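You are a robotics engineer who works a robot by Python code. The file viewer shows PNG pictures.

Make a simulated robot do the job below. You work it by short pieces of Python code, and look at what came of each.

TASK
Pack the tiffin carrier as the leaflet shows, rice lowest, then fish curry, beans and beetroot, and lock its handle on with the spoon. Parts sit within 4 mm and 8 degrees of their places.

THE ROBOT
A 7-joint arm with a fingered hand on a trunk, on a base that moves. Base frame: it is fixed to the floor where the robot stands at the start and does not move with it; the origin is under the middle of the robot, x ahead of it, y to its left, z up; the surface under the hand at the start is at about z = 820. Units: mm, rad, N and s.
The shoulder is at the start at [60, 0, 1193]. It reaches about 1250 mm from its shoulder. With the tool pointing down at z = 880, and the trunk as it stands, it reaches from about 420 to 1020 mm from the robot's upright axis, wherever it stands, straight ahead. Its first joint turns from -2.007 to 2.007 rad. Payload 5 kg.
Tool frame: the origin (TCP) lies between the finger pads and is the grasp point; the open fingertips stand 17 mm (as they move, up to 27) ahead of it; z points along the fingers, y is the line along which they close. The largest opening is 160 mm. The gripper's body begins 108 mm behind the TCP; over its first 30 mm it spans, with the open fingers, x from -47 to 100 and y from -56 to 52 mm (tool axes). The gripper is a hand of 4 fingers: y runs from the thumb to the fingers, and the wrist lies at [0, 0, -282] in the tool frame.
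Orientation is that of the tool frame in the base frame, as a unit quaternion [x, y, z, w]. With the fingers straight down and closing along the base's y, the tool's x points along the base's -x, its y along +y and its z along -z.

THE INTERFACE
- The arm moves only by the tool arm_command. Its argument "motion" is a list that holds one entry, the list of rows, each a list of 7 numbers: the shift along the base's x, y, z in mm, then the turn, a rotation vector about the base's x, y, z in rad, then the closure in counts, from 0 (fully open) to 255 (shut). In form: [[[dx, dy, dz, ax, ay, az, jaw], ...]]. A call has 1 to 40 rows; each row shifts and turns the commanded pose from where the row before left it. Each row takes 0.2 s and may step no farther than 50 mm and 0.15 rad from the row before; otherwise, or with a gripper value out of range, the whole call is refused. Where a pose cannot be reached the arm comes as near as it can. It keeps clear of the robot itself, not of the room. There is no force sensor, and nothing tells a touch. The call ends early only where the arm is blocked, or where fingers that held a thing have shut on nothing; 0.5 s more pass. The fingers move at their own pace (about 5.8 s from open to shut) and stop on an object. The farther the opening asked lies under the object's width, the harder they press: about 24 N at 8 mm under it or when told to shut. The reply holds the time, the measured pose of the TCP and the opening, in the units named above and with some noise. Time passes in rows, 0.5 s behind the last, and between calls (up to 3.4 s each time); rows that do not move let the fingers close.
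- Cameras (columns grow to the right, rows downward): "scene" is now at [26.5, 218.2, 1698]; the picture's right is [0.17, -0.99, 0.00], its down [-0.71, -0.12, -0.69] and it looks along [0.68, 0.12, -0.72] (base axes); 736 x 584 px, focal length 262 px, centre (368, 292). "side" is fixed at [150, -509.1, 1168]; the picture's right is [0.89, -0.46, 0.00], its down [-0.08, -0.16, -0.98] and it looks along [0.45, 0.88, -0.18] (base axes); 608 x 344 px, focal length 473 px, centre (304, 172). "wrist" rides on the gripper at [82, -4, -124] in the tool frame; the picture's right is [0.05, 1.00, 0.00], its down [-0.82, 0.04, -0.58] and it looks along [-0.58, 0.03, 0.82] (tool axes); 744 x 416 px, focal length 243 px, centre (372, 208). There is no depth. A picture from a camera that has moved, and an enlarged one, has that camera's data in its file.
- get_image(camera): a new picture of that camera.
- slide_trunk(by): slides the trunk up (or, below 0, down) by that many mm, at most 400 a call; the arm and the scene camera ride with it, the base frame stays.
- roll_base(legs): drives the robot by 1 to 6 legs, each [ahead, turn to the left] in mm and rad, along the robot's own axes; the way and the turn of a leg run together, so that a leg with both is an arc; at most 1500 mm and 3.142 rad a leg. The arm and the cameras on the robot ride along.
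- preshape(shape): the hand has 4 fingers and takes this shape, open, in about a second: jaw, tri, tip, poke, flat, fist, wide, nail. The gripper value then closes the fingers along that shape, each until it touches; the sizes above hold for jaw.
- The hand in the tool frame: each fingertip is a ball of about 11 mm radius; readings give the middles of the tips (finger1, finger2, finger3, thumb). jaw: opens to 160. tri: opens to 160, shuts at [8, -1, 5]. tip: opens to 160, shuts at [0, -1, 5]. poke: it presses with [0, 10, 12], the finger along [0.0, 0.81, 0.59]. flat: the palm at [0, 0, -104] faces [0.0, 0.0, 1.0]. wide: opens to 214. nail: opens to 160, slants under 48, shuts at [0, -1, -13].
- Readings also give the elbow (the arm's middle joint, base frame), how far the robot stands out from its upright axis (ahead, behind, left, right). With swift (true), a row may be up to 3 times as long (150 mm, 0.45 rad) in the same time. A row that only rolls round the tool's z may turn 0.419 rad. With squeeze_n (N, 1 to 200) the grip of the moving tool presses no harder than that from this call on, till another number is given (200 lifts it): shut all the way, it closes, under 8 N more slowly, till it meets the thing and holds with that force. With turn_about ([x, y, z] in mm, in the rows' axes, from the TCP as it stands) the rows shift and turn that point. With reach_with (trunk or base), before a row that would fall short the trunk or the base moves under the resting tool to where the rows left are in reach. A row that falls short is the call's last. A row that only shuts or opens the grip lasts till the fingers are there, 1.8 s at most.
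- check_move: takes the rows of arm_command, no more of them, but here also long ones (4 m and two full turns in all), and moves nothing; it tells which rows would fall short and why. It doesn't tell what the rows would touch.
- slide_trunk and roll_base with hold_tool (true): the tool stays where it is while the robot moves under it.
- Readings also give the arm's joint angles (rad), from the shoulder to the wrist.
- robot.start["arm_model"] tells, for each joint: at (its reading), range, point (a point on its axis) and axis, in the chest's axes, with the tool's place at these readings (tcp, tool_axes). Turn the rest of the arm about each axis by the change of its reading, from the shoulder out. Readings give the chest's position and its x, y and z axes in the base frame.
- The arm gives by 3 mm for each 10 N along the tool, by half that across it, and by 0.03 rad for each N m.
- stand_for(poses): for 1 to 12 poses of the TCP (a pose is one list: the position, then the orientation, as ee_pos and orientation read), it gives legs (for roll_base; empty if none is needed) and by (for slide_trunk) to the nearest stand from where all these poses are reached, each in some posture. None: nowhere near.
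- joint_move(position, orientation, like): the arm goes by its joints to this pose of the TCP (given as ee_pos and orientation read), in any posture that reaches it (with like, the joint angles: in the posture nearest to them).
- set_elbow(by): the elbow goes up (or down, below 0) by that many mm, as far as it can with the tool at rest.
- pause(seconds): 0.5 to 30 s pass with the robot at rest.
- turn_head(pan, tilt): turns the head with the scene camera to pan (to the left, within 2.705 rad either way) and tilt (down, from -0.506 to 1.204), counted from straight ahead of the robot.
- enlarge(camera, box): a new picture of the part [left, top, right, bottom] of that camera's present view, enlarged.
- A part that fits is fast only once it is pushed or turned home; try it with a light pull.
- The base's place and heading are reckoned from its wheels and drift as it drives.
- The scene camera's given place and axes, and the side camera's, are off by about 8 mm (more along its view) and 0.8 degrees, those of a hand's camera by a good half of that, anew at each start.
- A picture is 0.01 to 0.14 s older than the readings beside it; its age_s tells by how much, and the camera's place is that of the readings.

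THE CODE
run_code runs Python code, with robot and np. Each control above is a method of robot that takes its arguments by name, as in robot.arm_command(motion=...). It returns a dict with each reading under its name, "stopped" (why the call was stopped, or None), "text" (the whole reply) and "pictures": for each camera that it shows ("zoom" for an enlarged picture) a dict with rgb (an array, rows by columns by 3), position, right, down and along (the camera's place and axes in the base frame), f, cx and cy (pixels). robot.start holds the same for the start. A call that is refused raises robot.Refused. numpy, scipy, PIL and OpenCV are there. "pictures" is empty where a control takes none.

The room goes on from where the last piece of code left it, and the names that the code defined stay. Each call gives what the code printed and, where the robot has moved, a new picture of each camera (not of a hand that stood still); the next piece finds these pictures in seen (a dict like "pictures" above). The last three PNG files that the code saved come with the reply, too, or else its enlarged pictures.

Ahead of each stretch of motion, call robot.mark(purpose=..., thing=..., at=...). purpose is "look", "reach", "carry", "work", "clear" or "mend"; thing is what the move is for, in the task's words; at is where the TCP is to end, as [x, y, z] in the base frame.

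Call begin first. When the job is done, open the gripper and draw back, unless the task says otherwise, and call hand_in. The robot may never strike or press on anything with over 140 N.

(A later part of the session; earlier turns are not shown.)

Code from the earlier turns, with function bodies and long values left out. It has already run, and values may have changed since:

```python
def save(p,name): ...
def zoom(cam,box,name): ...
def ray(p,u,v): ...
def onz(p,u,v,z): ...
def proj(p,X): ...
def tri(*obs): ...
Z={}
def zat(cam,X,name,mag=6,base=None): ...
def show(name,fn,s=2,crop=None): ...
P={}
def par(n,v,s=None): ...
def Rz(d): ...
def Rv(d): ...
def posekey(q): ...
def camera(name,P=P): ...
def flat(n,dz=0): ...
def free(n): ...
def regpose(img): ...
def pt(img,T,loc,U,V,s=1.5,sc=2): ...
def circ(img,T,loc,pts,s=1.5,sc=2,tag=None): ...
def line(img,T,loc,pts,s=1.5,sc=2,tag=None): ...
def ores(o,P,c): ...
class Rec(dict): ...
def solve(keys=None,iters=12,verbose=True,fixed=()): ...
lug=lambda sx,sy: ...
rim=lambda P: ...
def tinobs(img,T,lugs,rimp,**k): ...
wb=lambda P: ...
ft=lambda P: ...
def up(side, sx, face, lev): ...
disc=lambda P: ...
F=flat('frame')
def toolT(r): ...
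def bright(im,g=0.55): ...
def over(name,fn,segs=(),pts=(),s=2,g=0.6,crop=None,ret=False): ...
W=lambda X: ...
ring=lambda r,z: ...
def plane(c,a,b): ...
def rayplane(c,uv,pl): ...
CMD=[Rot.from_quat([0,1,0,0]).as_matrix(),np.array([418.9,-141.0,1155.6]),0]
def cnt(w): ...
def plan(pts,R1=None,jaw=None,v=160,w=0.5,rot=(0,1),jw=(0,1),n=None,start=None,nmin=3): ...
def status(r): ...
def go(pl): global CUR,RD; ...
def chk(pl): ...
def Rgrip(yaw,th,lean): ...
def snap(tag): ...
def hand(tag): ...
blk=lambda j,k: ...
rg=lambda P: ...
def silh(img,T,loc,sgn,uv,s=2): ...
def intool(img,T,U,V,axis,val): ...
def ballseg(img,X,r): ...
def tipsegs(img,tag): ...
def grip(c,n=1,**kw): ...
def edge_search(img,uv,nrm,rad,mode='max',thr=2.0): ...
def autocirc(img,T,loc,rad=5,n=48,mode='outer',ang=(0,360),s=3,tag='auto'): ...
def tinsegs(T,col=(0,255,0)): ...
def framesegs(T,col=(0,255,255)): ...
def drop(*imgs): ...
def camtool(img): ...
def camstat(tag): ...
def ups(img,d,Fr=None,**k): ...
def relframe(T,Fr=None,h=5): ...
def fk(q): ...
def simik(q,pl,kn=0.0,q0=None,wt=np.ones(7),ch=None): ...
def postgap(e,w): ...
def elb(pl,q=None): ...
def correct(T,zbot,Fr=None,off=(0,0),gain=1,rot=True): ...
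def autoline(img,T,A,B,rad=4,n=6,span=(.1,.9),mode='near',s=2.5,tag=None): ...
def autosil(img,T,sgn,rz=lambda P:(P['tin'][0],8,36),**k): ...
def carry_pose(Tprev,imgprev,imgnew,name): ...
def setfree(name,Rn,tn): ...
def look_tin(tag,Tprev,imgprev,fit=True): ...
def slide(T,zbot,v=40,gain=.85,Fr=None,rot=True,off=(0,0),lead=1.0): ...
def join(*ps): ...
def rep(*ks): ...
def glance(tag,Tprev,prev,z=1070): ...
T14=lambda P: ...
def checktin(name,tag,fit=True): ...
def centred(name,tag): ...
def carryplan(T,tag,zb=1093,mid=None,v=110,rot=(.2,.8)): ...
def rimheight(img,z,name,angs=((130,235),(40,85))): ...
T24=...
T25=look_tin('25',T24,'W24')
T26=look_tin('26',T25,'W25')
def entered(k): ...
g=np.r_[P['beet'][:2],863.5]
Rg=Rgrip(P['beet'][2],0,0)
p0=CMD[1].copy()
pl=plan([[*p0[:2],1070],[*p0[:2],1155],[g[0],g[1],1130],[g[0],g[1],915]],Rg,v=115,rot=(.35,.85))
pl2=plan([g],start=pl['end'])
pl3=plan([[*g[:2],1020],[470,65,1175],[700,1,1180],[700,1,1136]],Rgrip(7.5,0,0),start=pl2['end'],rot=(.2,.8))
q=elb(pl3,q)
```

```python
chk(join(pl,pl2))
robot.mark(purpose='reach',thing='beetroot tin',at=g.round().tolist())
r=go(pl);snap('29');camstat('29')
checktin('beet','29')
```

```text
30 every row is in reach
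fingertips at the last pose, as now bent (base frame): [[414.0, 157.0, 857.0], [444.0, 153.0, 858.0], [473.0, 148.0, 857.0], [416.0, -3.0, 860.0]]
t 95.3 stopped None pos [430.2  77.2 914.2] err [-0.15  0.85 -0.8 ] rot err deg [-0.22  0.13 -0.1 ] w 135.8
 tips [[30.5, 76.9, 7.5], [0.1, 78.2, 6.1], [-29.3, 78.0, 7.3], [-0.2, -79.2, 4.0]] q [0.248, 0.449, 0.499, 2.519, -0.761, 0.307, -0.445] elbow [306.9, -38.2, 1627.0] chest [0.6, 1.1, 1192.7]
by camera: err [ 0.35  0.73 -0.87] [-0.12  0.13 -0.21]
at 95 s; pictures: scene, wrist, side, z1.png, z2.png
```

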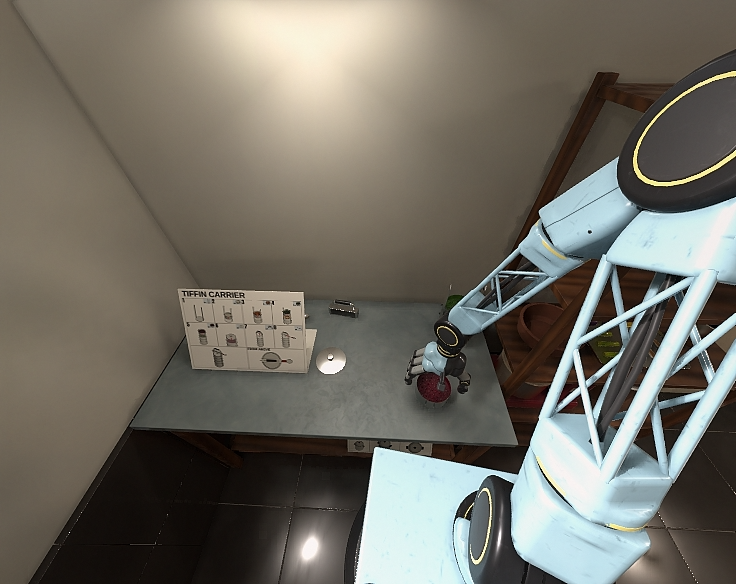

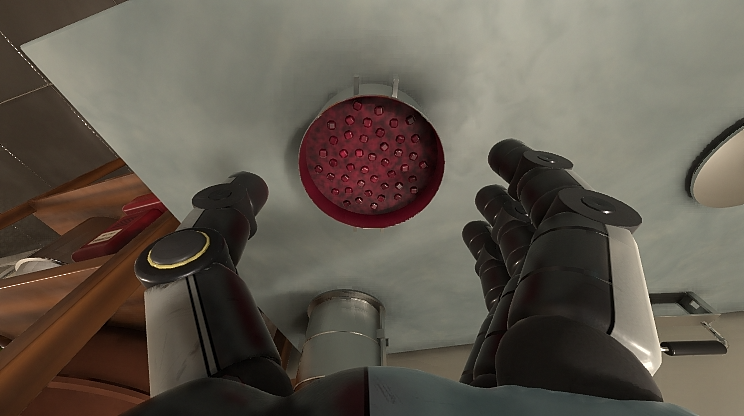

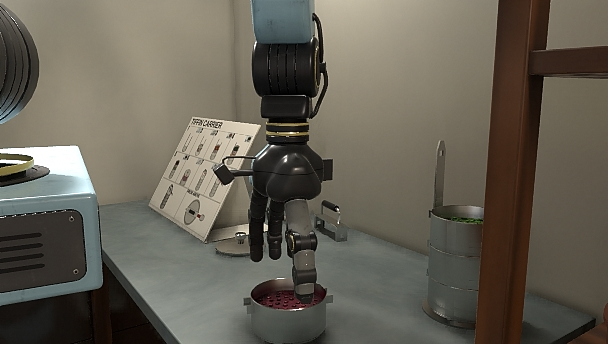

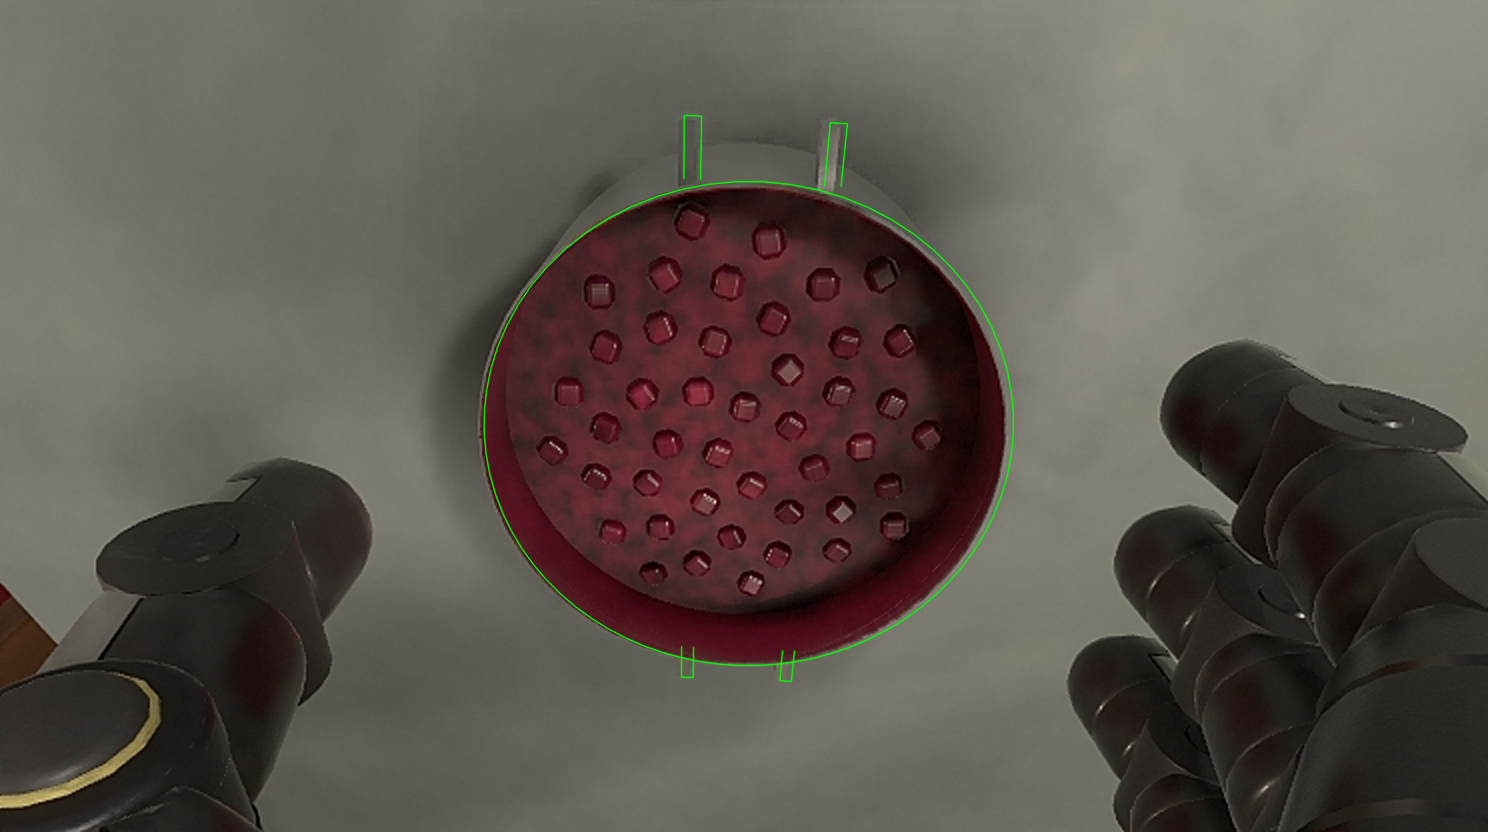

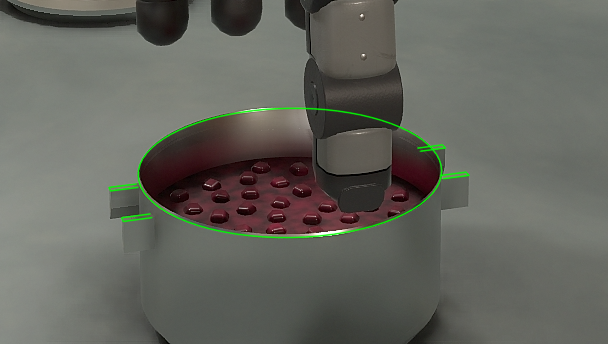

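```python
zat('wrist',[720,445,845],'w_handle29',mag=5)
autocirc('w_beet29',flat('beet'),rim,6,n=16);autocirc('w_beans22',flat('beans'),rim,4,n=16);autocirc('w_fish15',flat('fish'),rim,4,n=16)
r=go(plan([g+[0,-.3,0]],v=45));snap('30');camstat('30')
ok=centred('beet','30')
if ok:
    r=grip(cnt(92));snap('31');ok=centred('beet','31')
if ok:
    T31=free('t31');pl=carryplan(T31,'31',v=105,rot=(.2,.75));elb(pl);print(pl['pos'][::2])
```

```text
t 96.9 stopped None pos [428.3  75.2 863. ] err [-2.05 -0.85 -0.5 ] rot err deg [-0.22  0.13 -0.1 ] w 135.8
 tips [[30.5, 76.9, 7.5], [0.1, 78.2, 6.1], [-29.3, 78.0, 7.3], [-0.2, -79.2, 4.0]] q [0.017, 0.55, 0.236, 2.515, -0.937, 0.152, -0.276] elbow [355.4, 5.5, 1599.0] chest [0.5, 1.2, 1192.7]
by camera: err [-0.93 -0.59 -0.49] [-0.06  0.22 -0.18]
in tool [-0.93  0.75 43.83] n 36 med 0.4366179742398123
t 98.6 stopped None pos [428.   75.1 863.4] err [-2.35 -0.95 -0.1 ] rot err deg [-0.23  0.02 -0.1 ] w 94.8
 tips [[29.2, 53.3, 7.4], [0.1, 61.2, 5.9], [-29.9, 54.8, 7.6], [0.1, -65.8, 4.8]] q [0.014, 0.55, 0.232, 2.515, -0.937, 0.152, -0.274] elbow [356.1, 9.3, 1595.3] chest [0.4, 1.1, 1192.7]
in tool [-1.56 -1.78 44.06] n 36 med 0.8143544708864003
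n 27 end q [ 0.52  0.48  0.68  1.76 -0.34  1.03  0.16] elbow [ 299.52 -103.49 1620.49] least shelf gap (axis) 141
[[ 430.35   76.05  863.5 ]
 [ 430.38   76.04  874.86]
 [ 430.77   75.93  906.54]
 [ 432.25   75.53  951.76]
 [ 435.52   74.64 1001.21]
 [ 441.27   73.06 1050.45]
 [ 451.08   70.38 1098.99]
 [ 475.1    63.81 1141.23]
 [ 515.94   52.65 1166.34]
 [ 562.67   39.87 1176.53]
 [ 610.47   26.8  1178.1 ]
 [ 657.     14.08 1173.41]
 [ 691.7     4.6  1158.1 ]
 [ 701.24    1.99 1138.93]]
at 99 s; pictures: scene, wrist, side, z1.png
```

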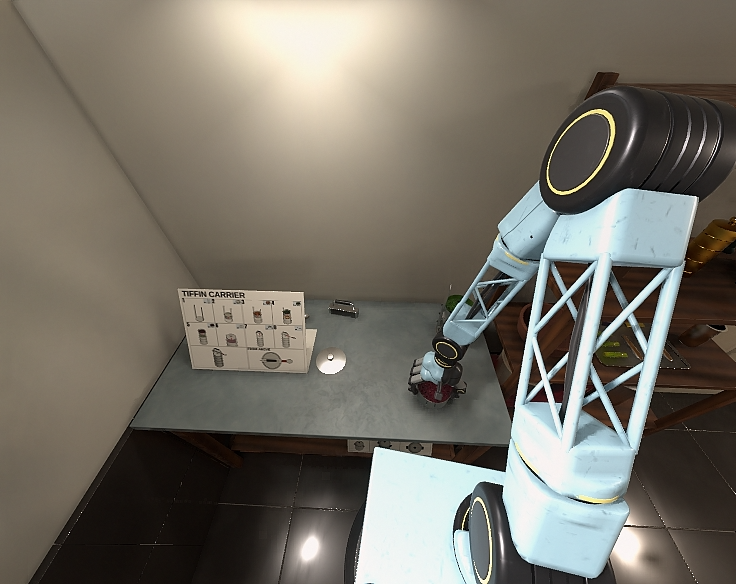

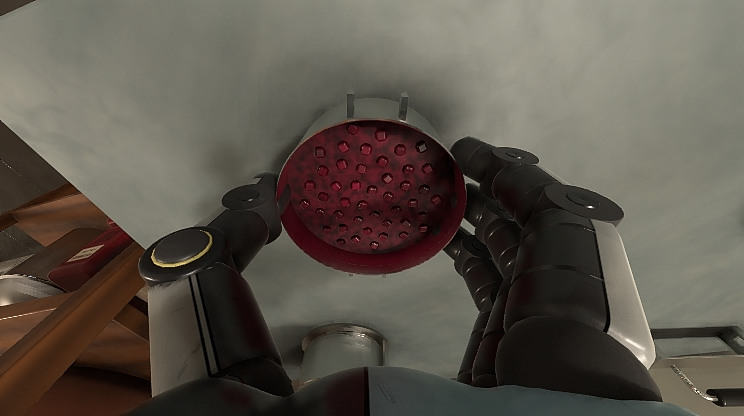

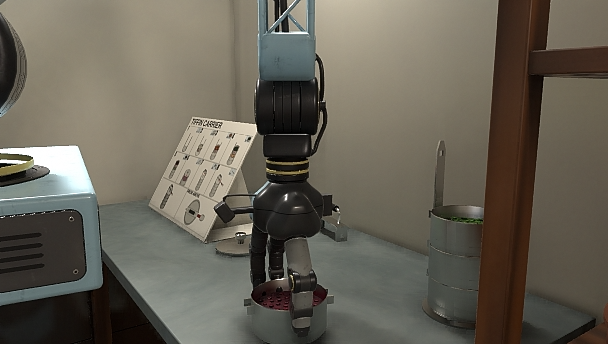

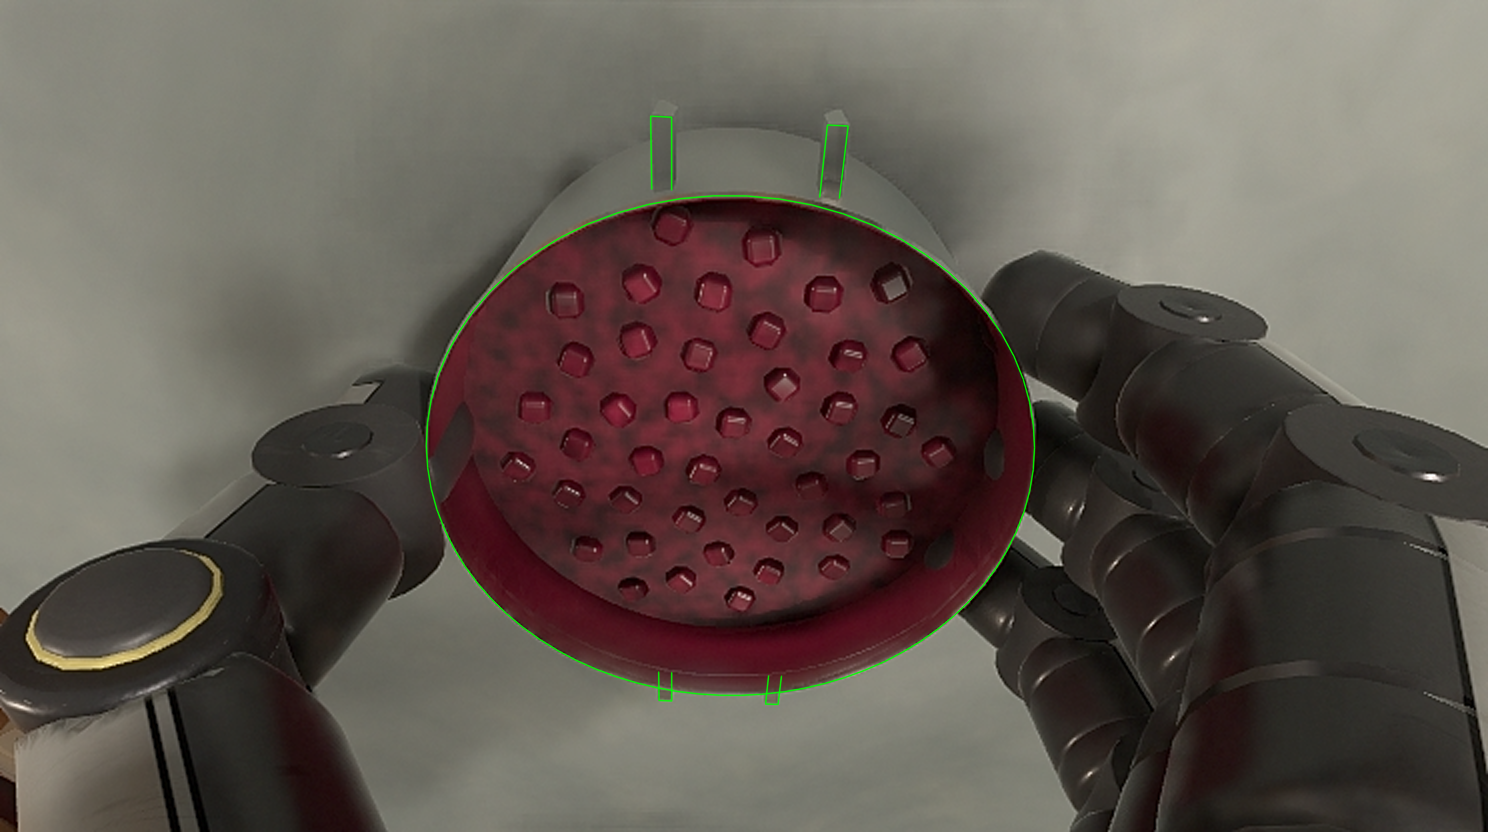

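```python
robot.mark(purpose='carry',thing='beetroot tin',at=[701,2,1017])
r=go(pl);snap('32');camstat('32')
T32=look_tin('32',T31,'W31')
```

```text
t 104.3 stopped None pos [ 701.6    0.9 1135.1] err [ 0.24 -1.05 -0.95] rot err deg [ 0.08 -0.02  0.28] w 94.9
 tips [[30.1, 53.7, 7.2], [0.1, 61.2, 5.9], [-29.9, 54.8, 7.6], [0.1, -67.1, 3.6]] q [0.531, 0.485, 0.703, 1.758, -0.356, 1.033, 0.171] elbow [301.0, -107.7, 1621.2] chest [0.6, 0.9, 1192.2]
by camera: err [-0.63 -0.44  0.77] [0.1  0.06 0.2 ]
{'w_t32': (0.66, 1.8), 's_t32': (0.54, 1.4), 'd_t32': (0.84, 2.0), 'w_tb32': (0.49, 0.9)}
t32 [ 699.71   -0.25 1092.07    0.14   -0.52    7.2 ] +- [0.22 0.23 0.25 0.2  0.26 0.15]
n_wrist_685.9_82.0_1260.8 [ 0.81 -0.01 -0.54  0.02 -0.05  0.01] +- [0.24 0.21 0.3  0.07 0.07 0.08]
n_scene_26.8_218.1_1697.7 [ 0.01 -0.02  0.06  0.   -0.02 -0.01] +- [0.48 0.47 0.48 0.06 0.04 0.06]
rel bottom [ -0.4   -0.4  277.17] rel top [ -0.86  -0.46 326.67] rot [ 0.08 -0.53 -0.26]
at 104 s; pictures: scene, wrist, side, z1.png, z2.png, z3.png
```

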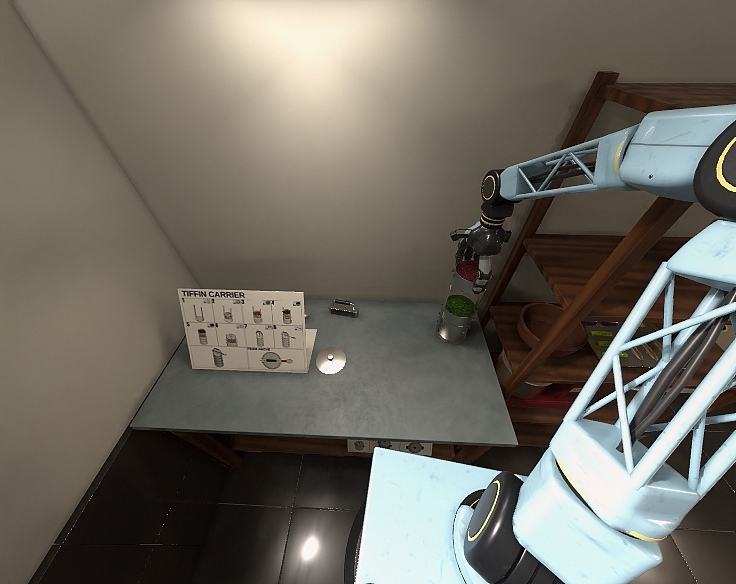

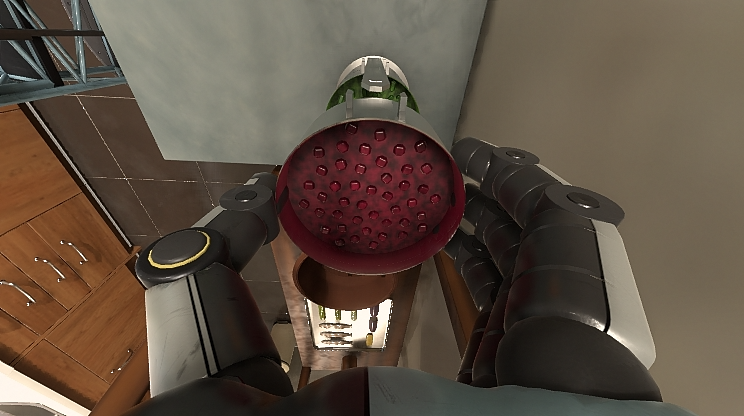

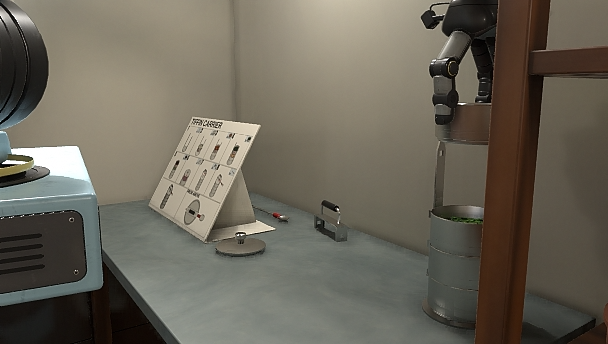

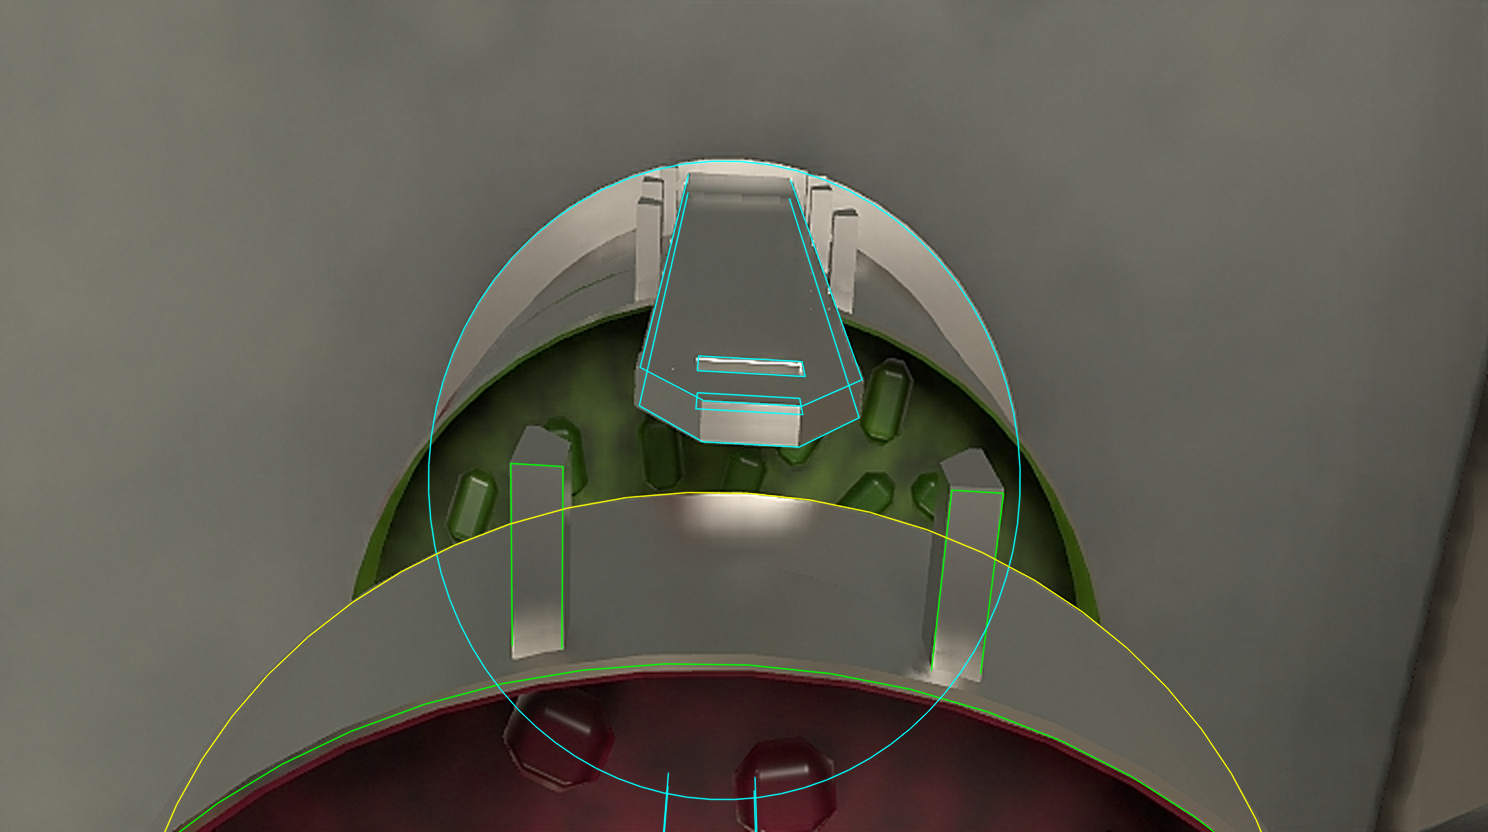

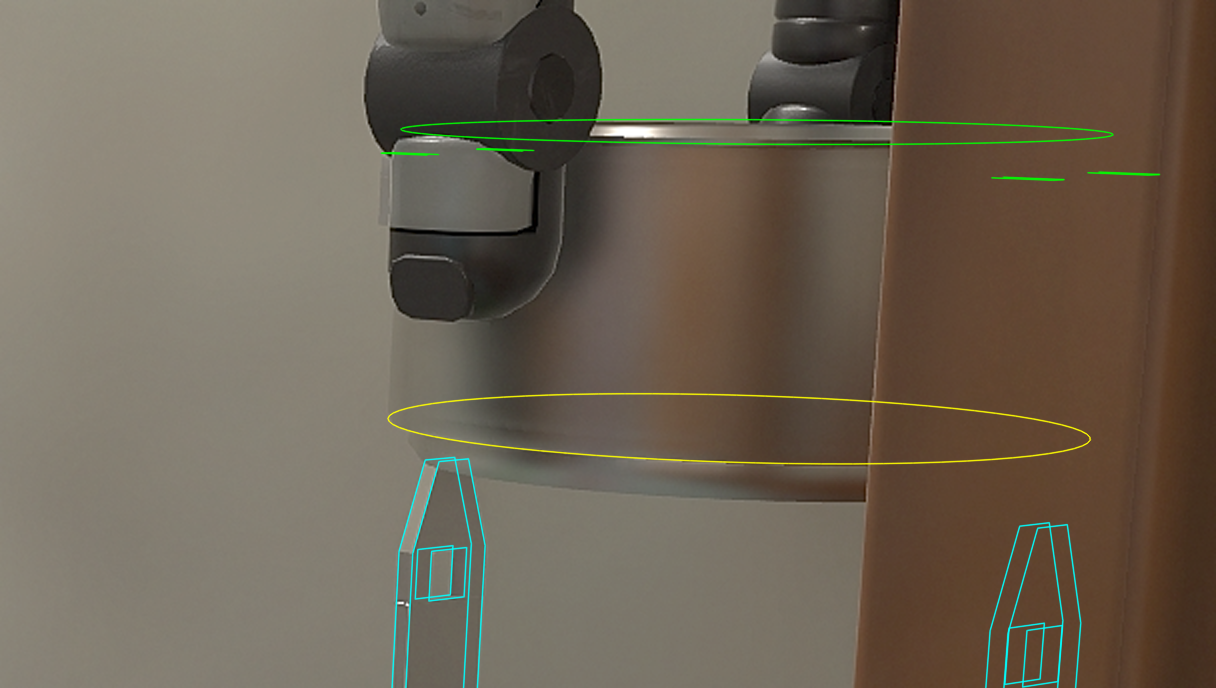

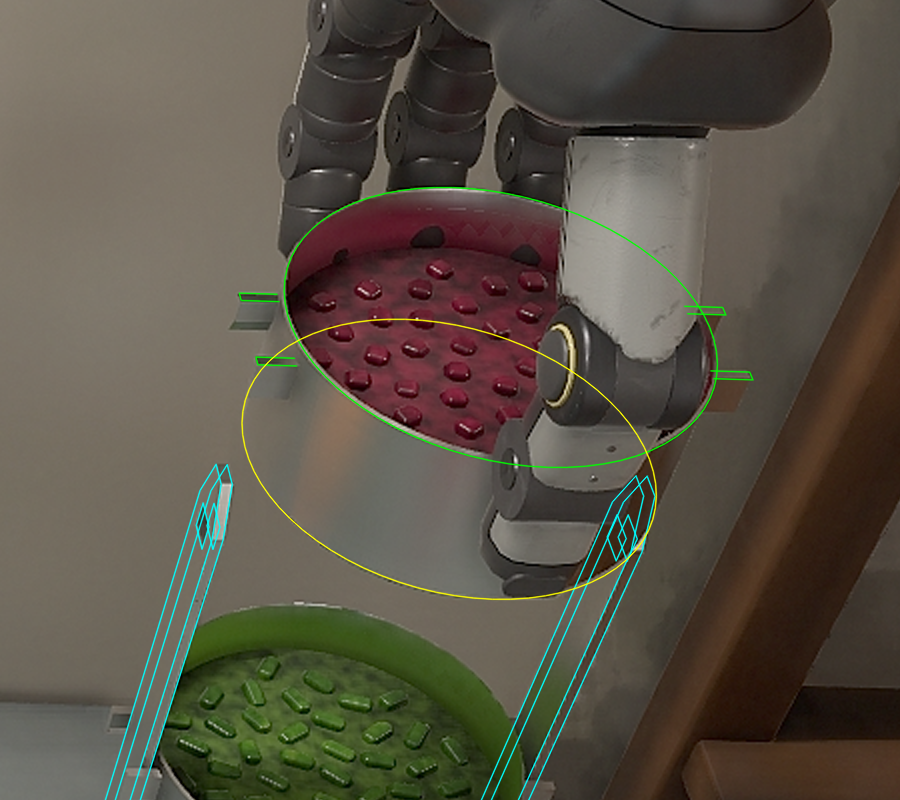

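```python
r=go(slide(T32,1076,v=17,gain=.6,lead=1));snap('33');camstat('33')
T33=look_tin('33',T32,'W32')
print(entered('t33'))
if entered('t33'):
    a=slide(T33,971.3,v=38,gain=.4);r=go(a);snap('34');camstat('34')
    T34=glance('34',T33,'33',z=1070)
    zat('side',[695,20,975],'d_b34',mag=3.5);over('d_b34','z2.png',g=.7)
```

```text
t 106.0 stopped None pos [ 700.2    2.5 1120.8] err [-1.57  0.22  0.84] rot err deg [0.13 0.15 0.12] w 94.9
 tips [[30.1, 53.7, 7.2], [0.1, 61.2, 5.9], [-29.9, 54.8, 7.6], [0.1, -67.1, 3.6]] q [0.52, 0.503, 0.691, 1.766, -0.368, 1.018, 0.18] elbow [308.6, -107.8, 1614.3] chest [0.5, 1.0, 1192.2]
by camera: err [0.1  0.32 0.07] [0.14 0.35 0.06]
{'w_t33': (0.69, 1.7), 's_t33': (0.55, 1.1), 'd_t33': (0.47, 1.1), 'w_tb33': (0.56, 1.3)}
t33 [ 698.7    -0.16 1076.73   -0.01    0.26    7.19] +- [0.22 0.22 0.25 0.2  0.25 0.15]
n_wrist_688.3_83.2_1244.1 [-0.5  -0.8   0.5  -0.07  0.03 -0.01] +- [0.22 0.2  0.3  0.07 0.07 0.08]
n_scene_26.8_218.3_1697.7 [ 0.04 -0.03  0.02 -0.01 -0.01 -0.01] +- [0.48 0.47 0.48 0.06 0.04 0.06]
rel bottom [ -1.32  -0.17 261.82] rel top [ -1.1   -0.19 311.32] rot [ 0.03  0.26 -0.26]
True
t 109.2 stopped None pos [ 702.1    3.2 1016.9] err [-0.11  0.78  2.36] rot err deg [-0.01 -0.08  0.02] w 94.9
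 tips [[30.1, 53.7, 7.2], [0.1, 61.2, 5.9], [-29.9, 54.8, 7.6], [0.1, -67.1, 3.6]] q [0.461, 0.62, 0.618, 1.836, -0.468, 0.841, 0.258] elbow [353.6, -118.2, 1579.4] chest [0.2, 1.1, 1192.4]
by camera: err [ 0.78 -0.51  2.57] [ 0.18 -0.14 -0.01]
rel bottom [  0.85  -0.12 158.29] rel top [  0.85  -0.12 207.79] rot [ 0.    0.   -0.22]
at 109 s; pictures: scene, wrist, side, z1.png, z3.png, z2.png
```

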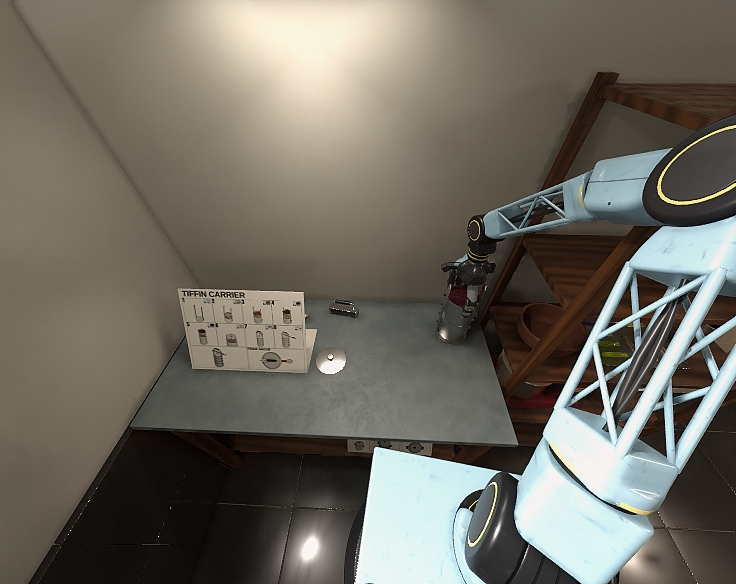

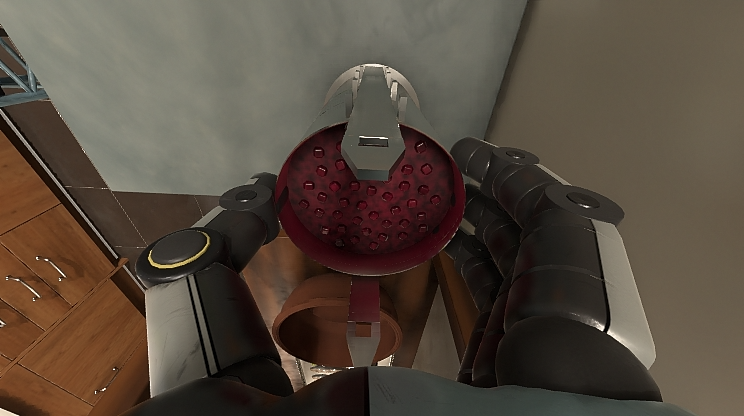

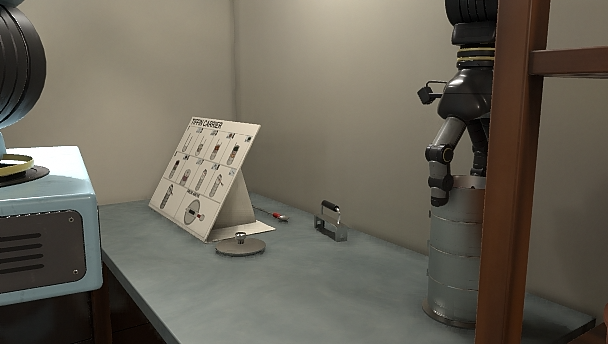

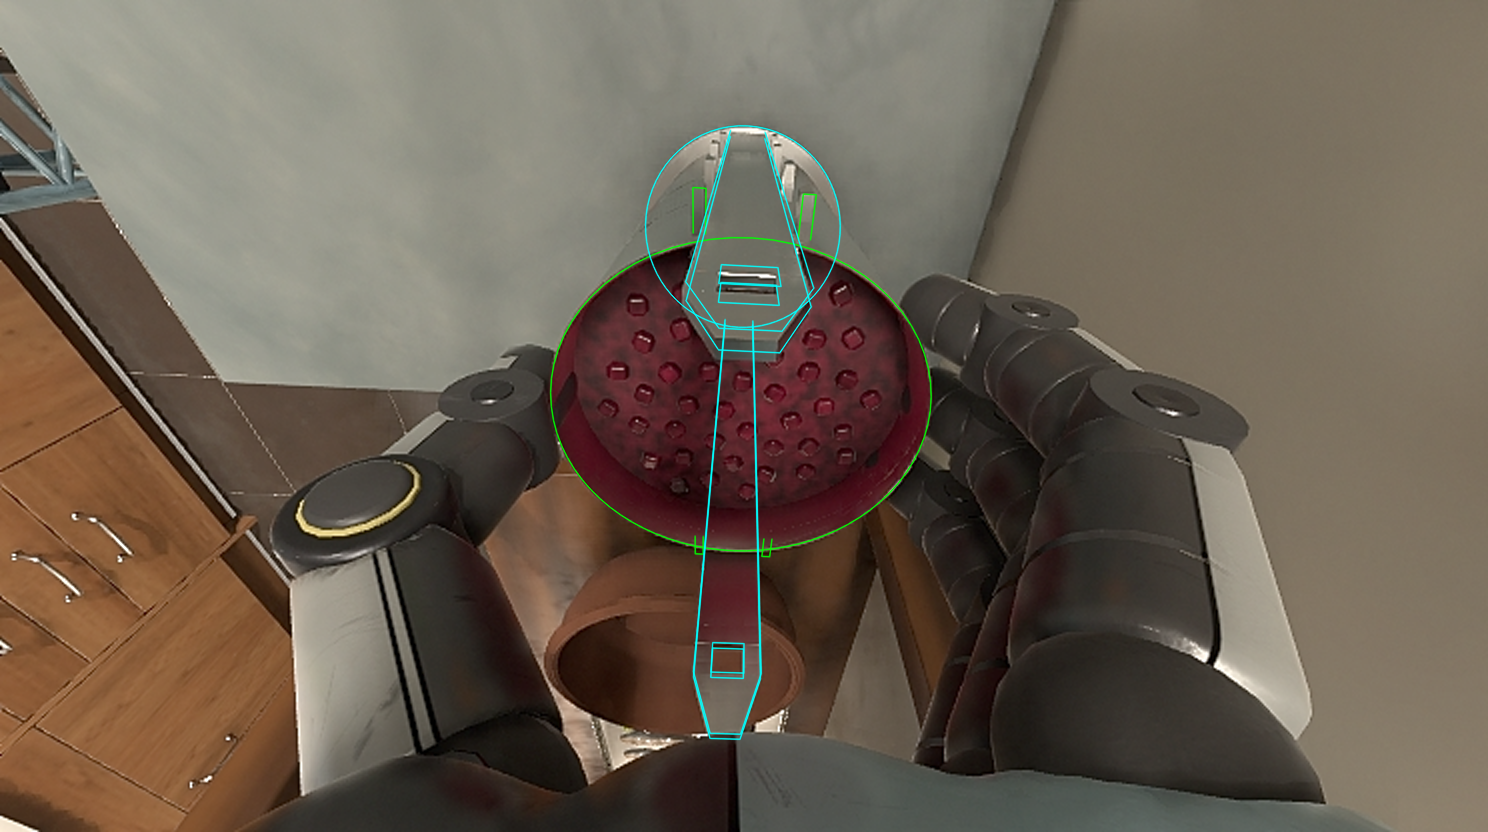

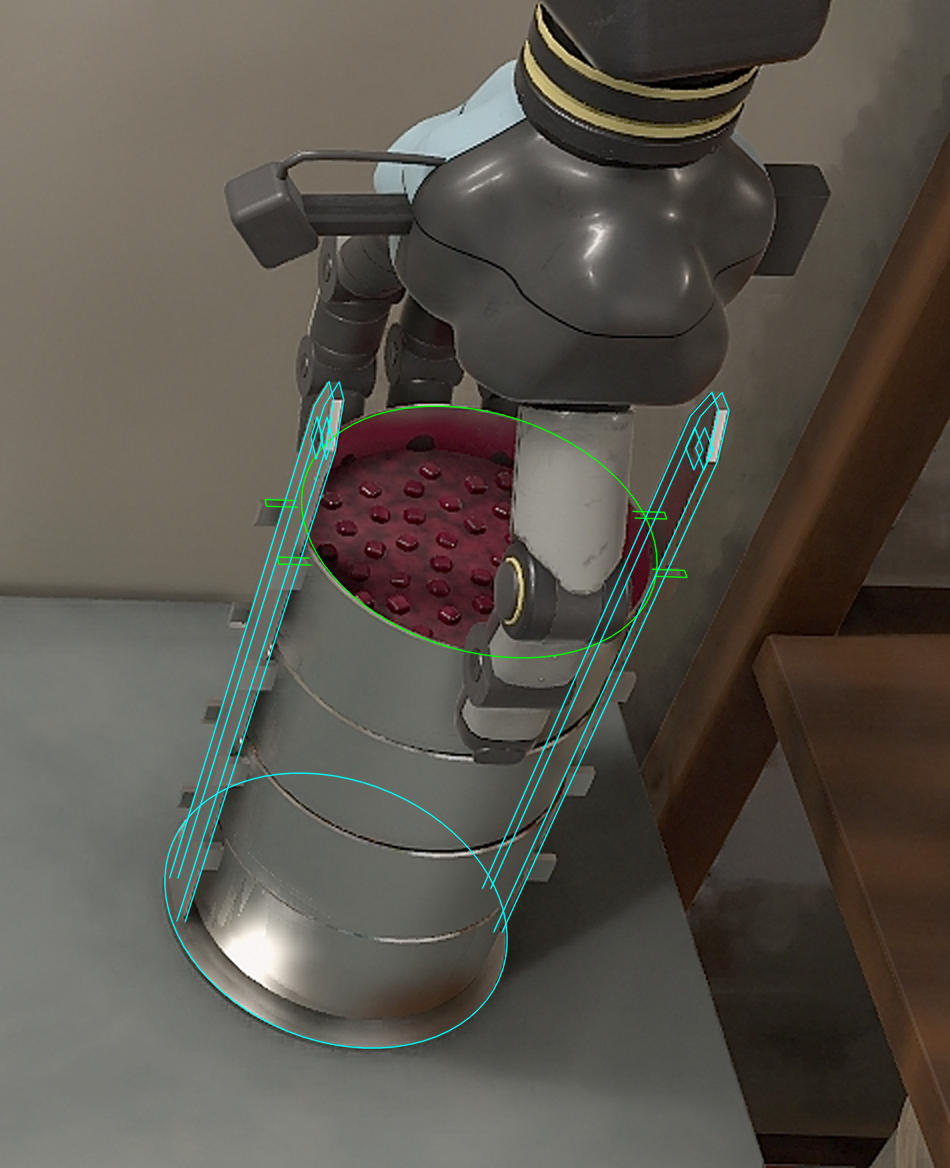

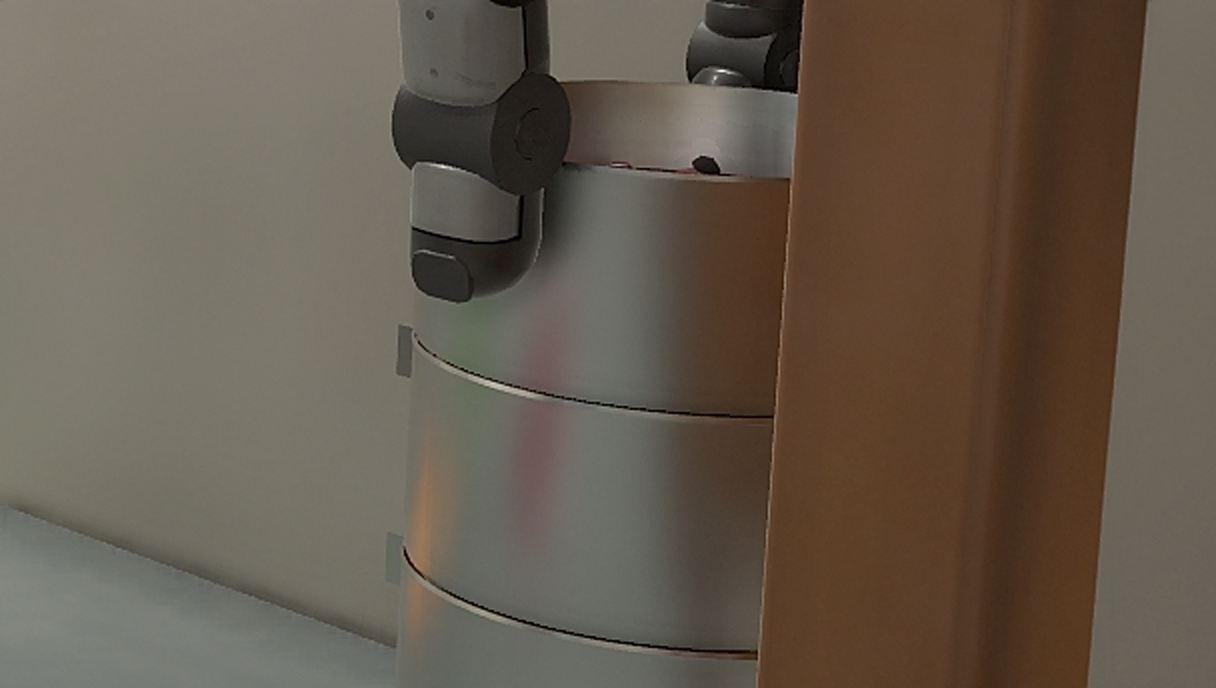

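```python
Rf_,tf=F(P)
zat('wrist',tf+Rf_@[0,58,250],'w_upL34',mag=4);zat('wrist',tf+Rf_@[0,-57,248],'w_upR34',mag=6)
show(bright(Z['d_lid25']['rgb'],.7),'z1.png');show(bright(Z['s_lid25']['rgb'],1),'z2.png',crop=(150,100,600,480))
show(np.hstack([bright(Z['w_upL34']['rgb'],.7)[:,186:558],bright(Z['w_upR34']['rgb'],.6)[:,186:558]]),'z3.png')
```

```text
at 109 s; pictures: z1.png, z2.png, z3.png
```

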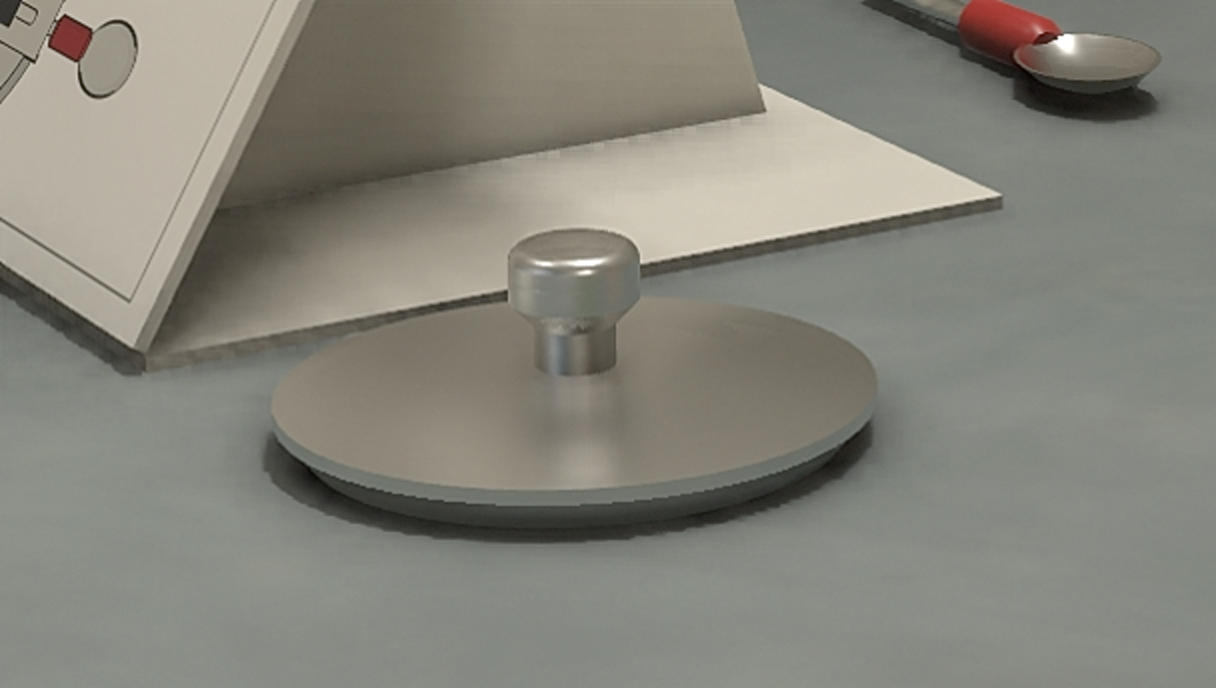

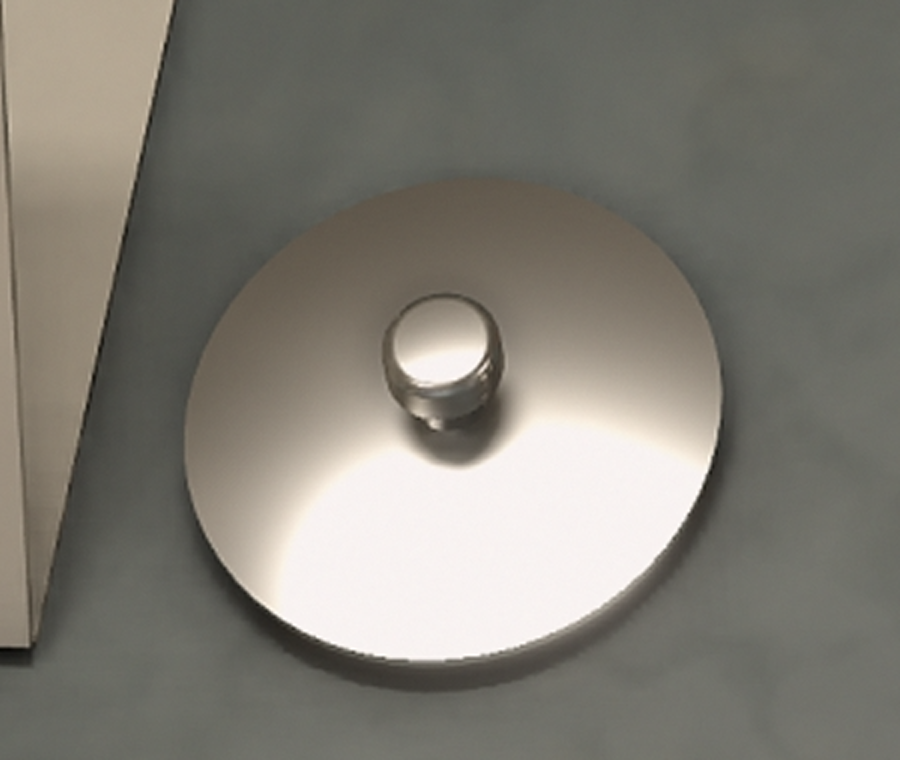

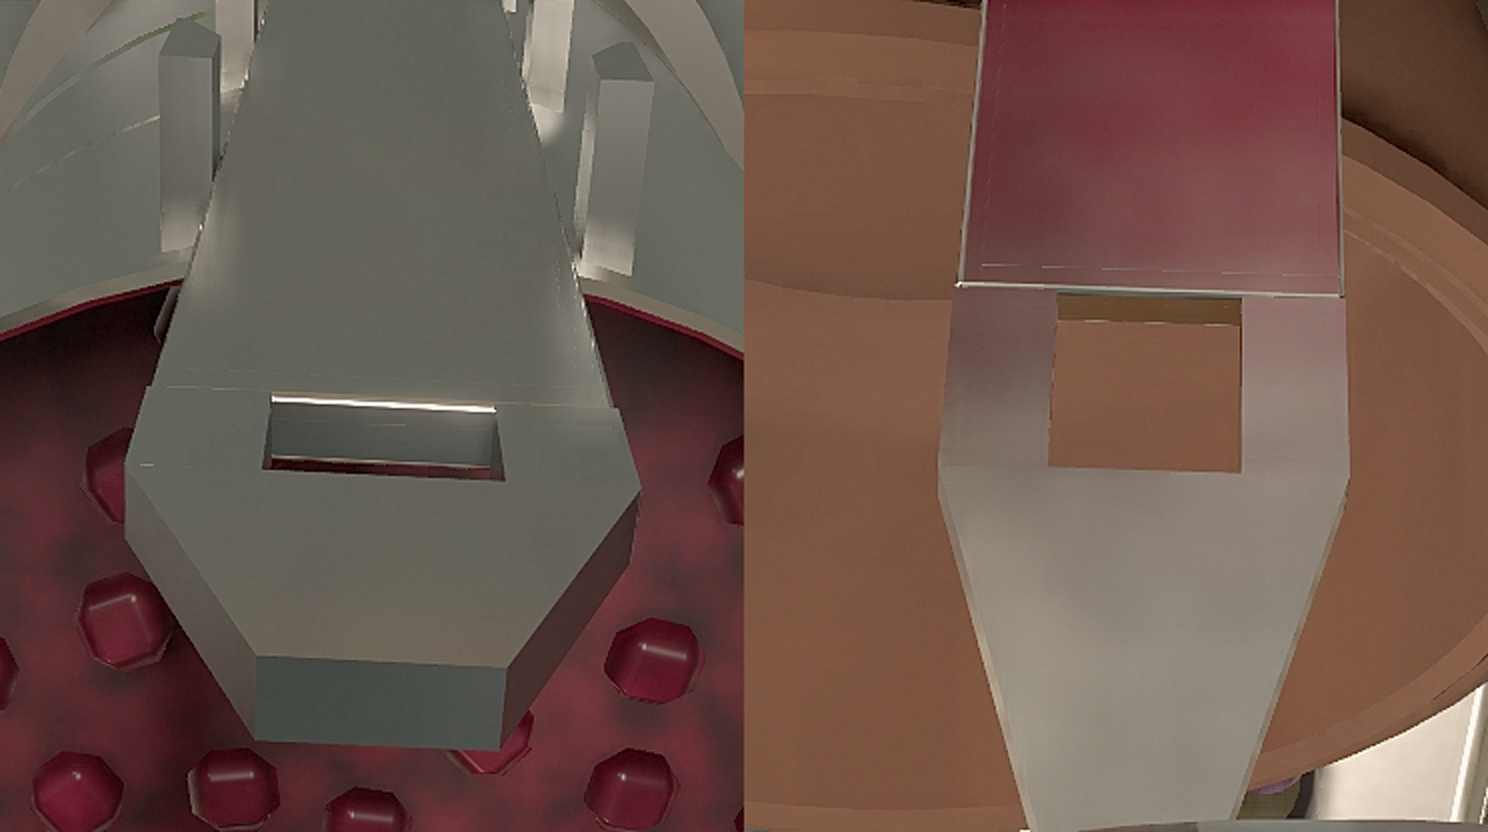

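```python
ups('w_upL34',{k:(v[0]+372,v[1]) for k,v in {(1,-1,1,'top'):(256,655),(1,1,1,'top'):(507,667),(1,-1,0,'top'):(254,740),(1,1,0,'top'):(501,750),(1,-1,1,'sh'):(125,463),(1,1,1,'sh'):(640,487),(1,-1,1,'ht'):(262,469),(1,1,1,'ht'):(505,481),(1,-1,1,'hb'):(272,392),(1,1,1,'hb'):(496,403),(1,-1,1,'neck'):(147,386),(1,1,1,'neck'):(619,409)}.items()},s=2.5)
ups('w_upR34',{k:(v[0]-372,v[1]) for k,v in {(-1,-1,0,'hb'):(1058,291),(-1,1,0,'hb'):(1242,297),(-1,-1,0,'ht'):(1048,466),(-1,1,0,'ht'):(1241,473),(-1,-1,0,'sh'):(939,463),(-1,1,0,'sh'):(1350,477),(-1,-1,0,'neck'):(954,287),(-1,1,0,'neck'):(1345,299)}.items()},s=2.5)
par('lid',[487,440,0],[30,30,.01]);par('ld',[55,9,6,50,12,34,24,14,7.5],[3,3,3,1,3,5,5,5,2]) # R,ztop,zunder,Rplug,Rknob,zknobtop,zknoblow,zneck,Rneck
TL=flat('lid');lt=lambda P:(P['ld'][0],P['ld'][1]);lu=lambda P:(P['ld'][0],P['ld'][2])
circ('d_lid25',TL,lt,[(271,408),(878,382),(560,491),(700,301),(400,318)]);circ('d_lid25',TL,lu,[(560,506)]);circ('d_lid25',TL,lambda P:(P['ld'][3],0),[(560,528)],s=3)
kn=lambda P:(P['ld'][4],24,32)
silh('d_lid25',TL,kn,-1,[(508,275)]);silh('d_lid25',TL,kn,1,[(640,270)])
circ('d_lid25',TL,lambda P:(P['ld'][4]-2,P['ld'][5]),[(575,228)]);circ('d_lid25',TL,lambda P:(P['ld'][4],P['ld'][6]),[(575,318)]);circ('d_lid25',TL,lambda P:(P['ld'][8],P['ld'][7]),[(575,375),(534,361),(616,359)])
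circ('s_lid25',TL,lt,[(u+300,v+200) for u,v in [(490,177),(184,440),(420,661),(723,395)]])
solve(['lid','ld'],verbose=False)
autocirc('w_lid22',TL,lt,8,n=16,ang=(220,340),mode='max');autocirc('w_rice1',TL,lt,5,n=8,ang=(110,220),mode='max',tag='lid')
import time;t_=time.time()
solve(verbose=8,iters=7);print(time.time()-t_);rep('lid','ld','frame','fr','tin','zt','c_wrist','c_side','c_scene')
```

```text
{'s_t33': (0.54, 1.1), 'd_t33': (0.46, 1.1), 'w_tb33': (0.51, 1.1), 'w_upL34': (0.43, 1.0), 'w_upR34': (0.39, 0.7), 'd_lid25': (0.49, 1.0), 's_lid25': (0.24, 0.4), 'w_lid22': (0.32, 0.7)}
1.9630789756774902
lid [487.89 442.07  -0.  ] +- [0.48 0.58 0.01]
ld [55.16  8.22  5.38 50.41 11.95 35.51 25.34 13.15  7.51] +- [0.12 0.37 0.42 0.88 0.26 0.44 0.44 0.41 0.21]
frame [700.26   0.28   7.54] +- [0.36 0.37 0.09]
fr [ 56.34  59.4    9.97   4.04   4.73   3.36 251.35 267.38 242.42  62.04] +- [0.11 0.11 0.04 0.03 0.04 0.36 0.36 0.37 0.37 0.12]
tin [55.13 54.74 64.19 12.66  5.24 50.48  5.91] +- [0.05 0.31 0.07 0.03 0.09 0.93 0.3 ]
zt [820.17] +- [0.39]
c_wrist [-0.16 -0.67 -4.16  0.02 -0.2   0.08] +- [0.44 0.41 0.49 0.04 0.06 0.06]
c_side [ 2.68  0.21  0.8   0.16  0.19 -0.09] +- [0.77 0.65 0.56 0.03 0.05 0.02]
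c_scene [-0.71 -1.63 -1.11  0.07 -0.28  0.06] +- [1.09 0.98 0.81 0.06 0.07 0.06]
at 109 s; pictures: none, as the robot has not moved
```

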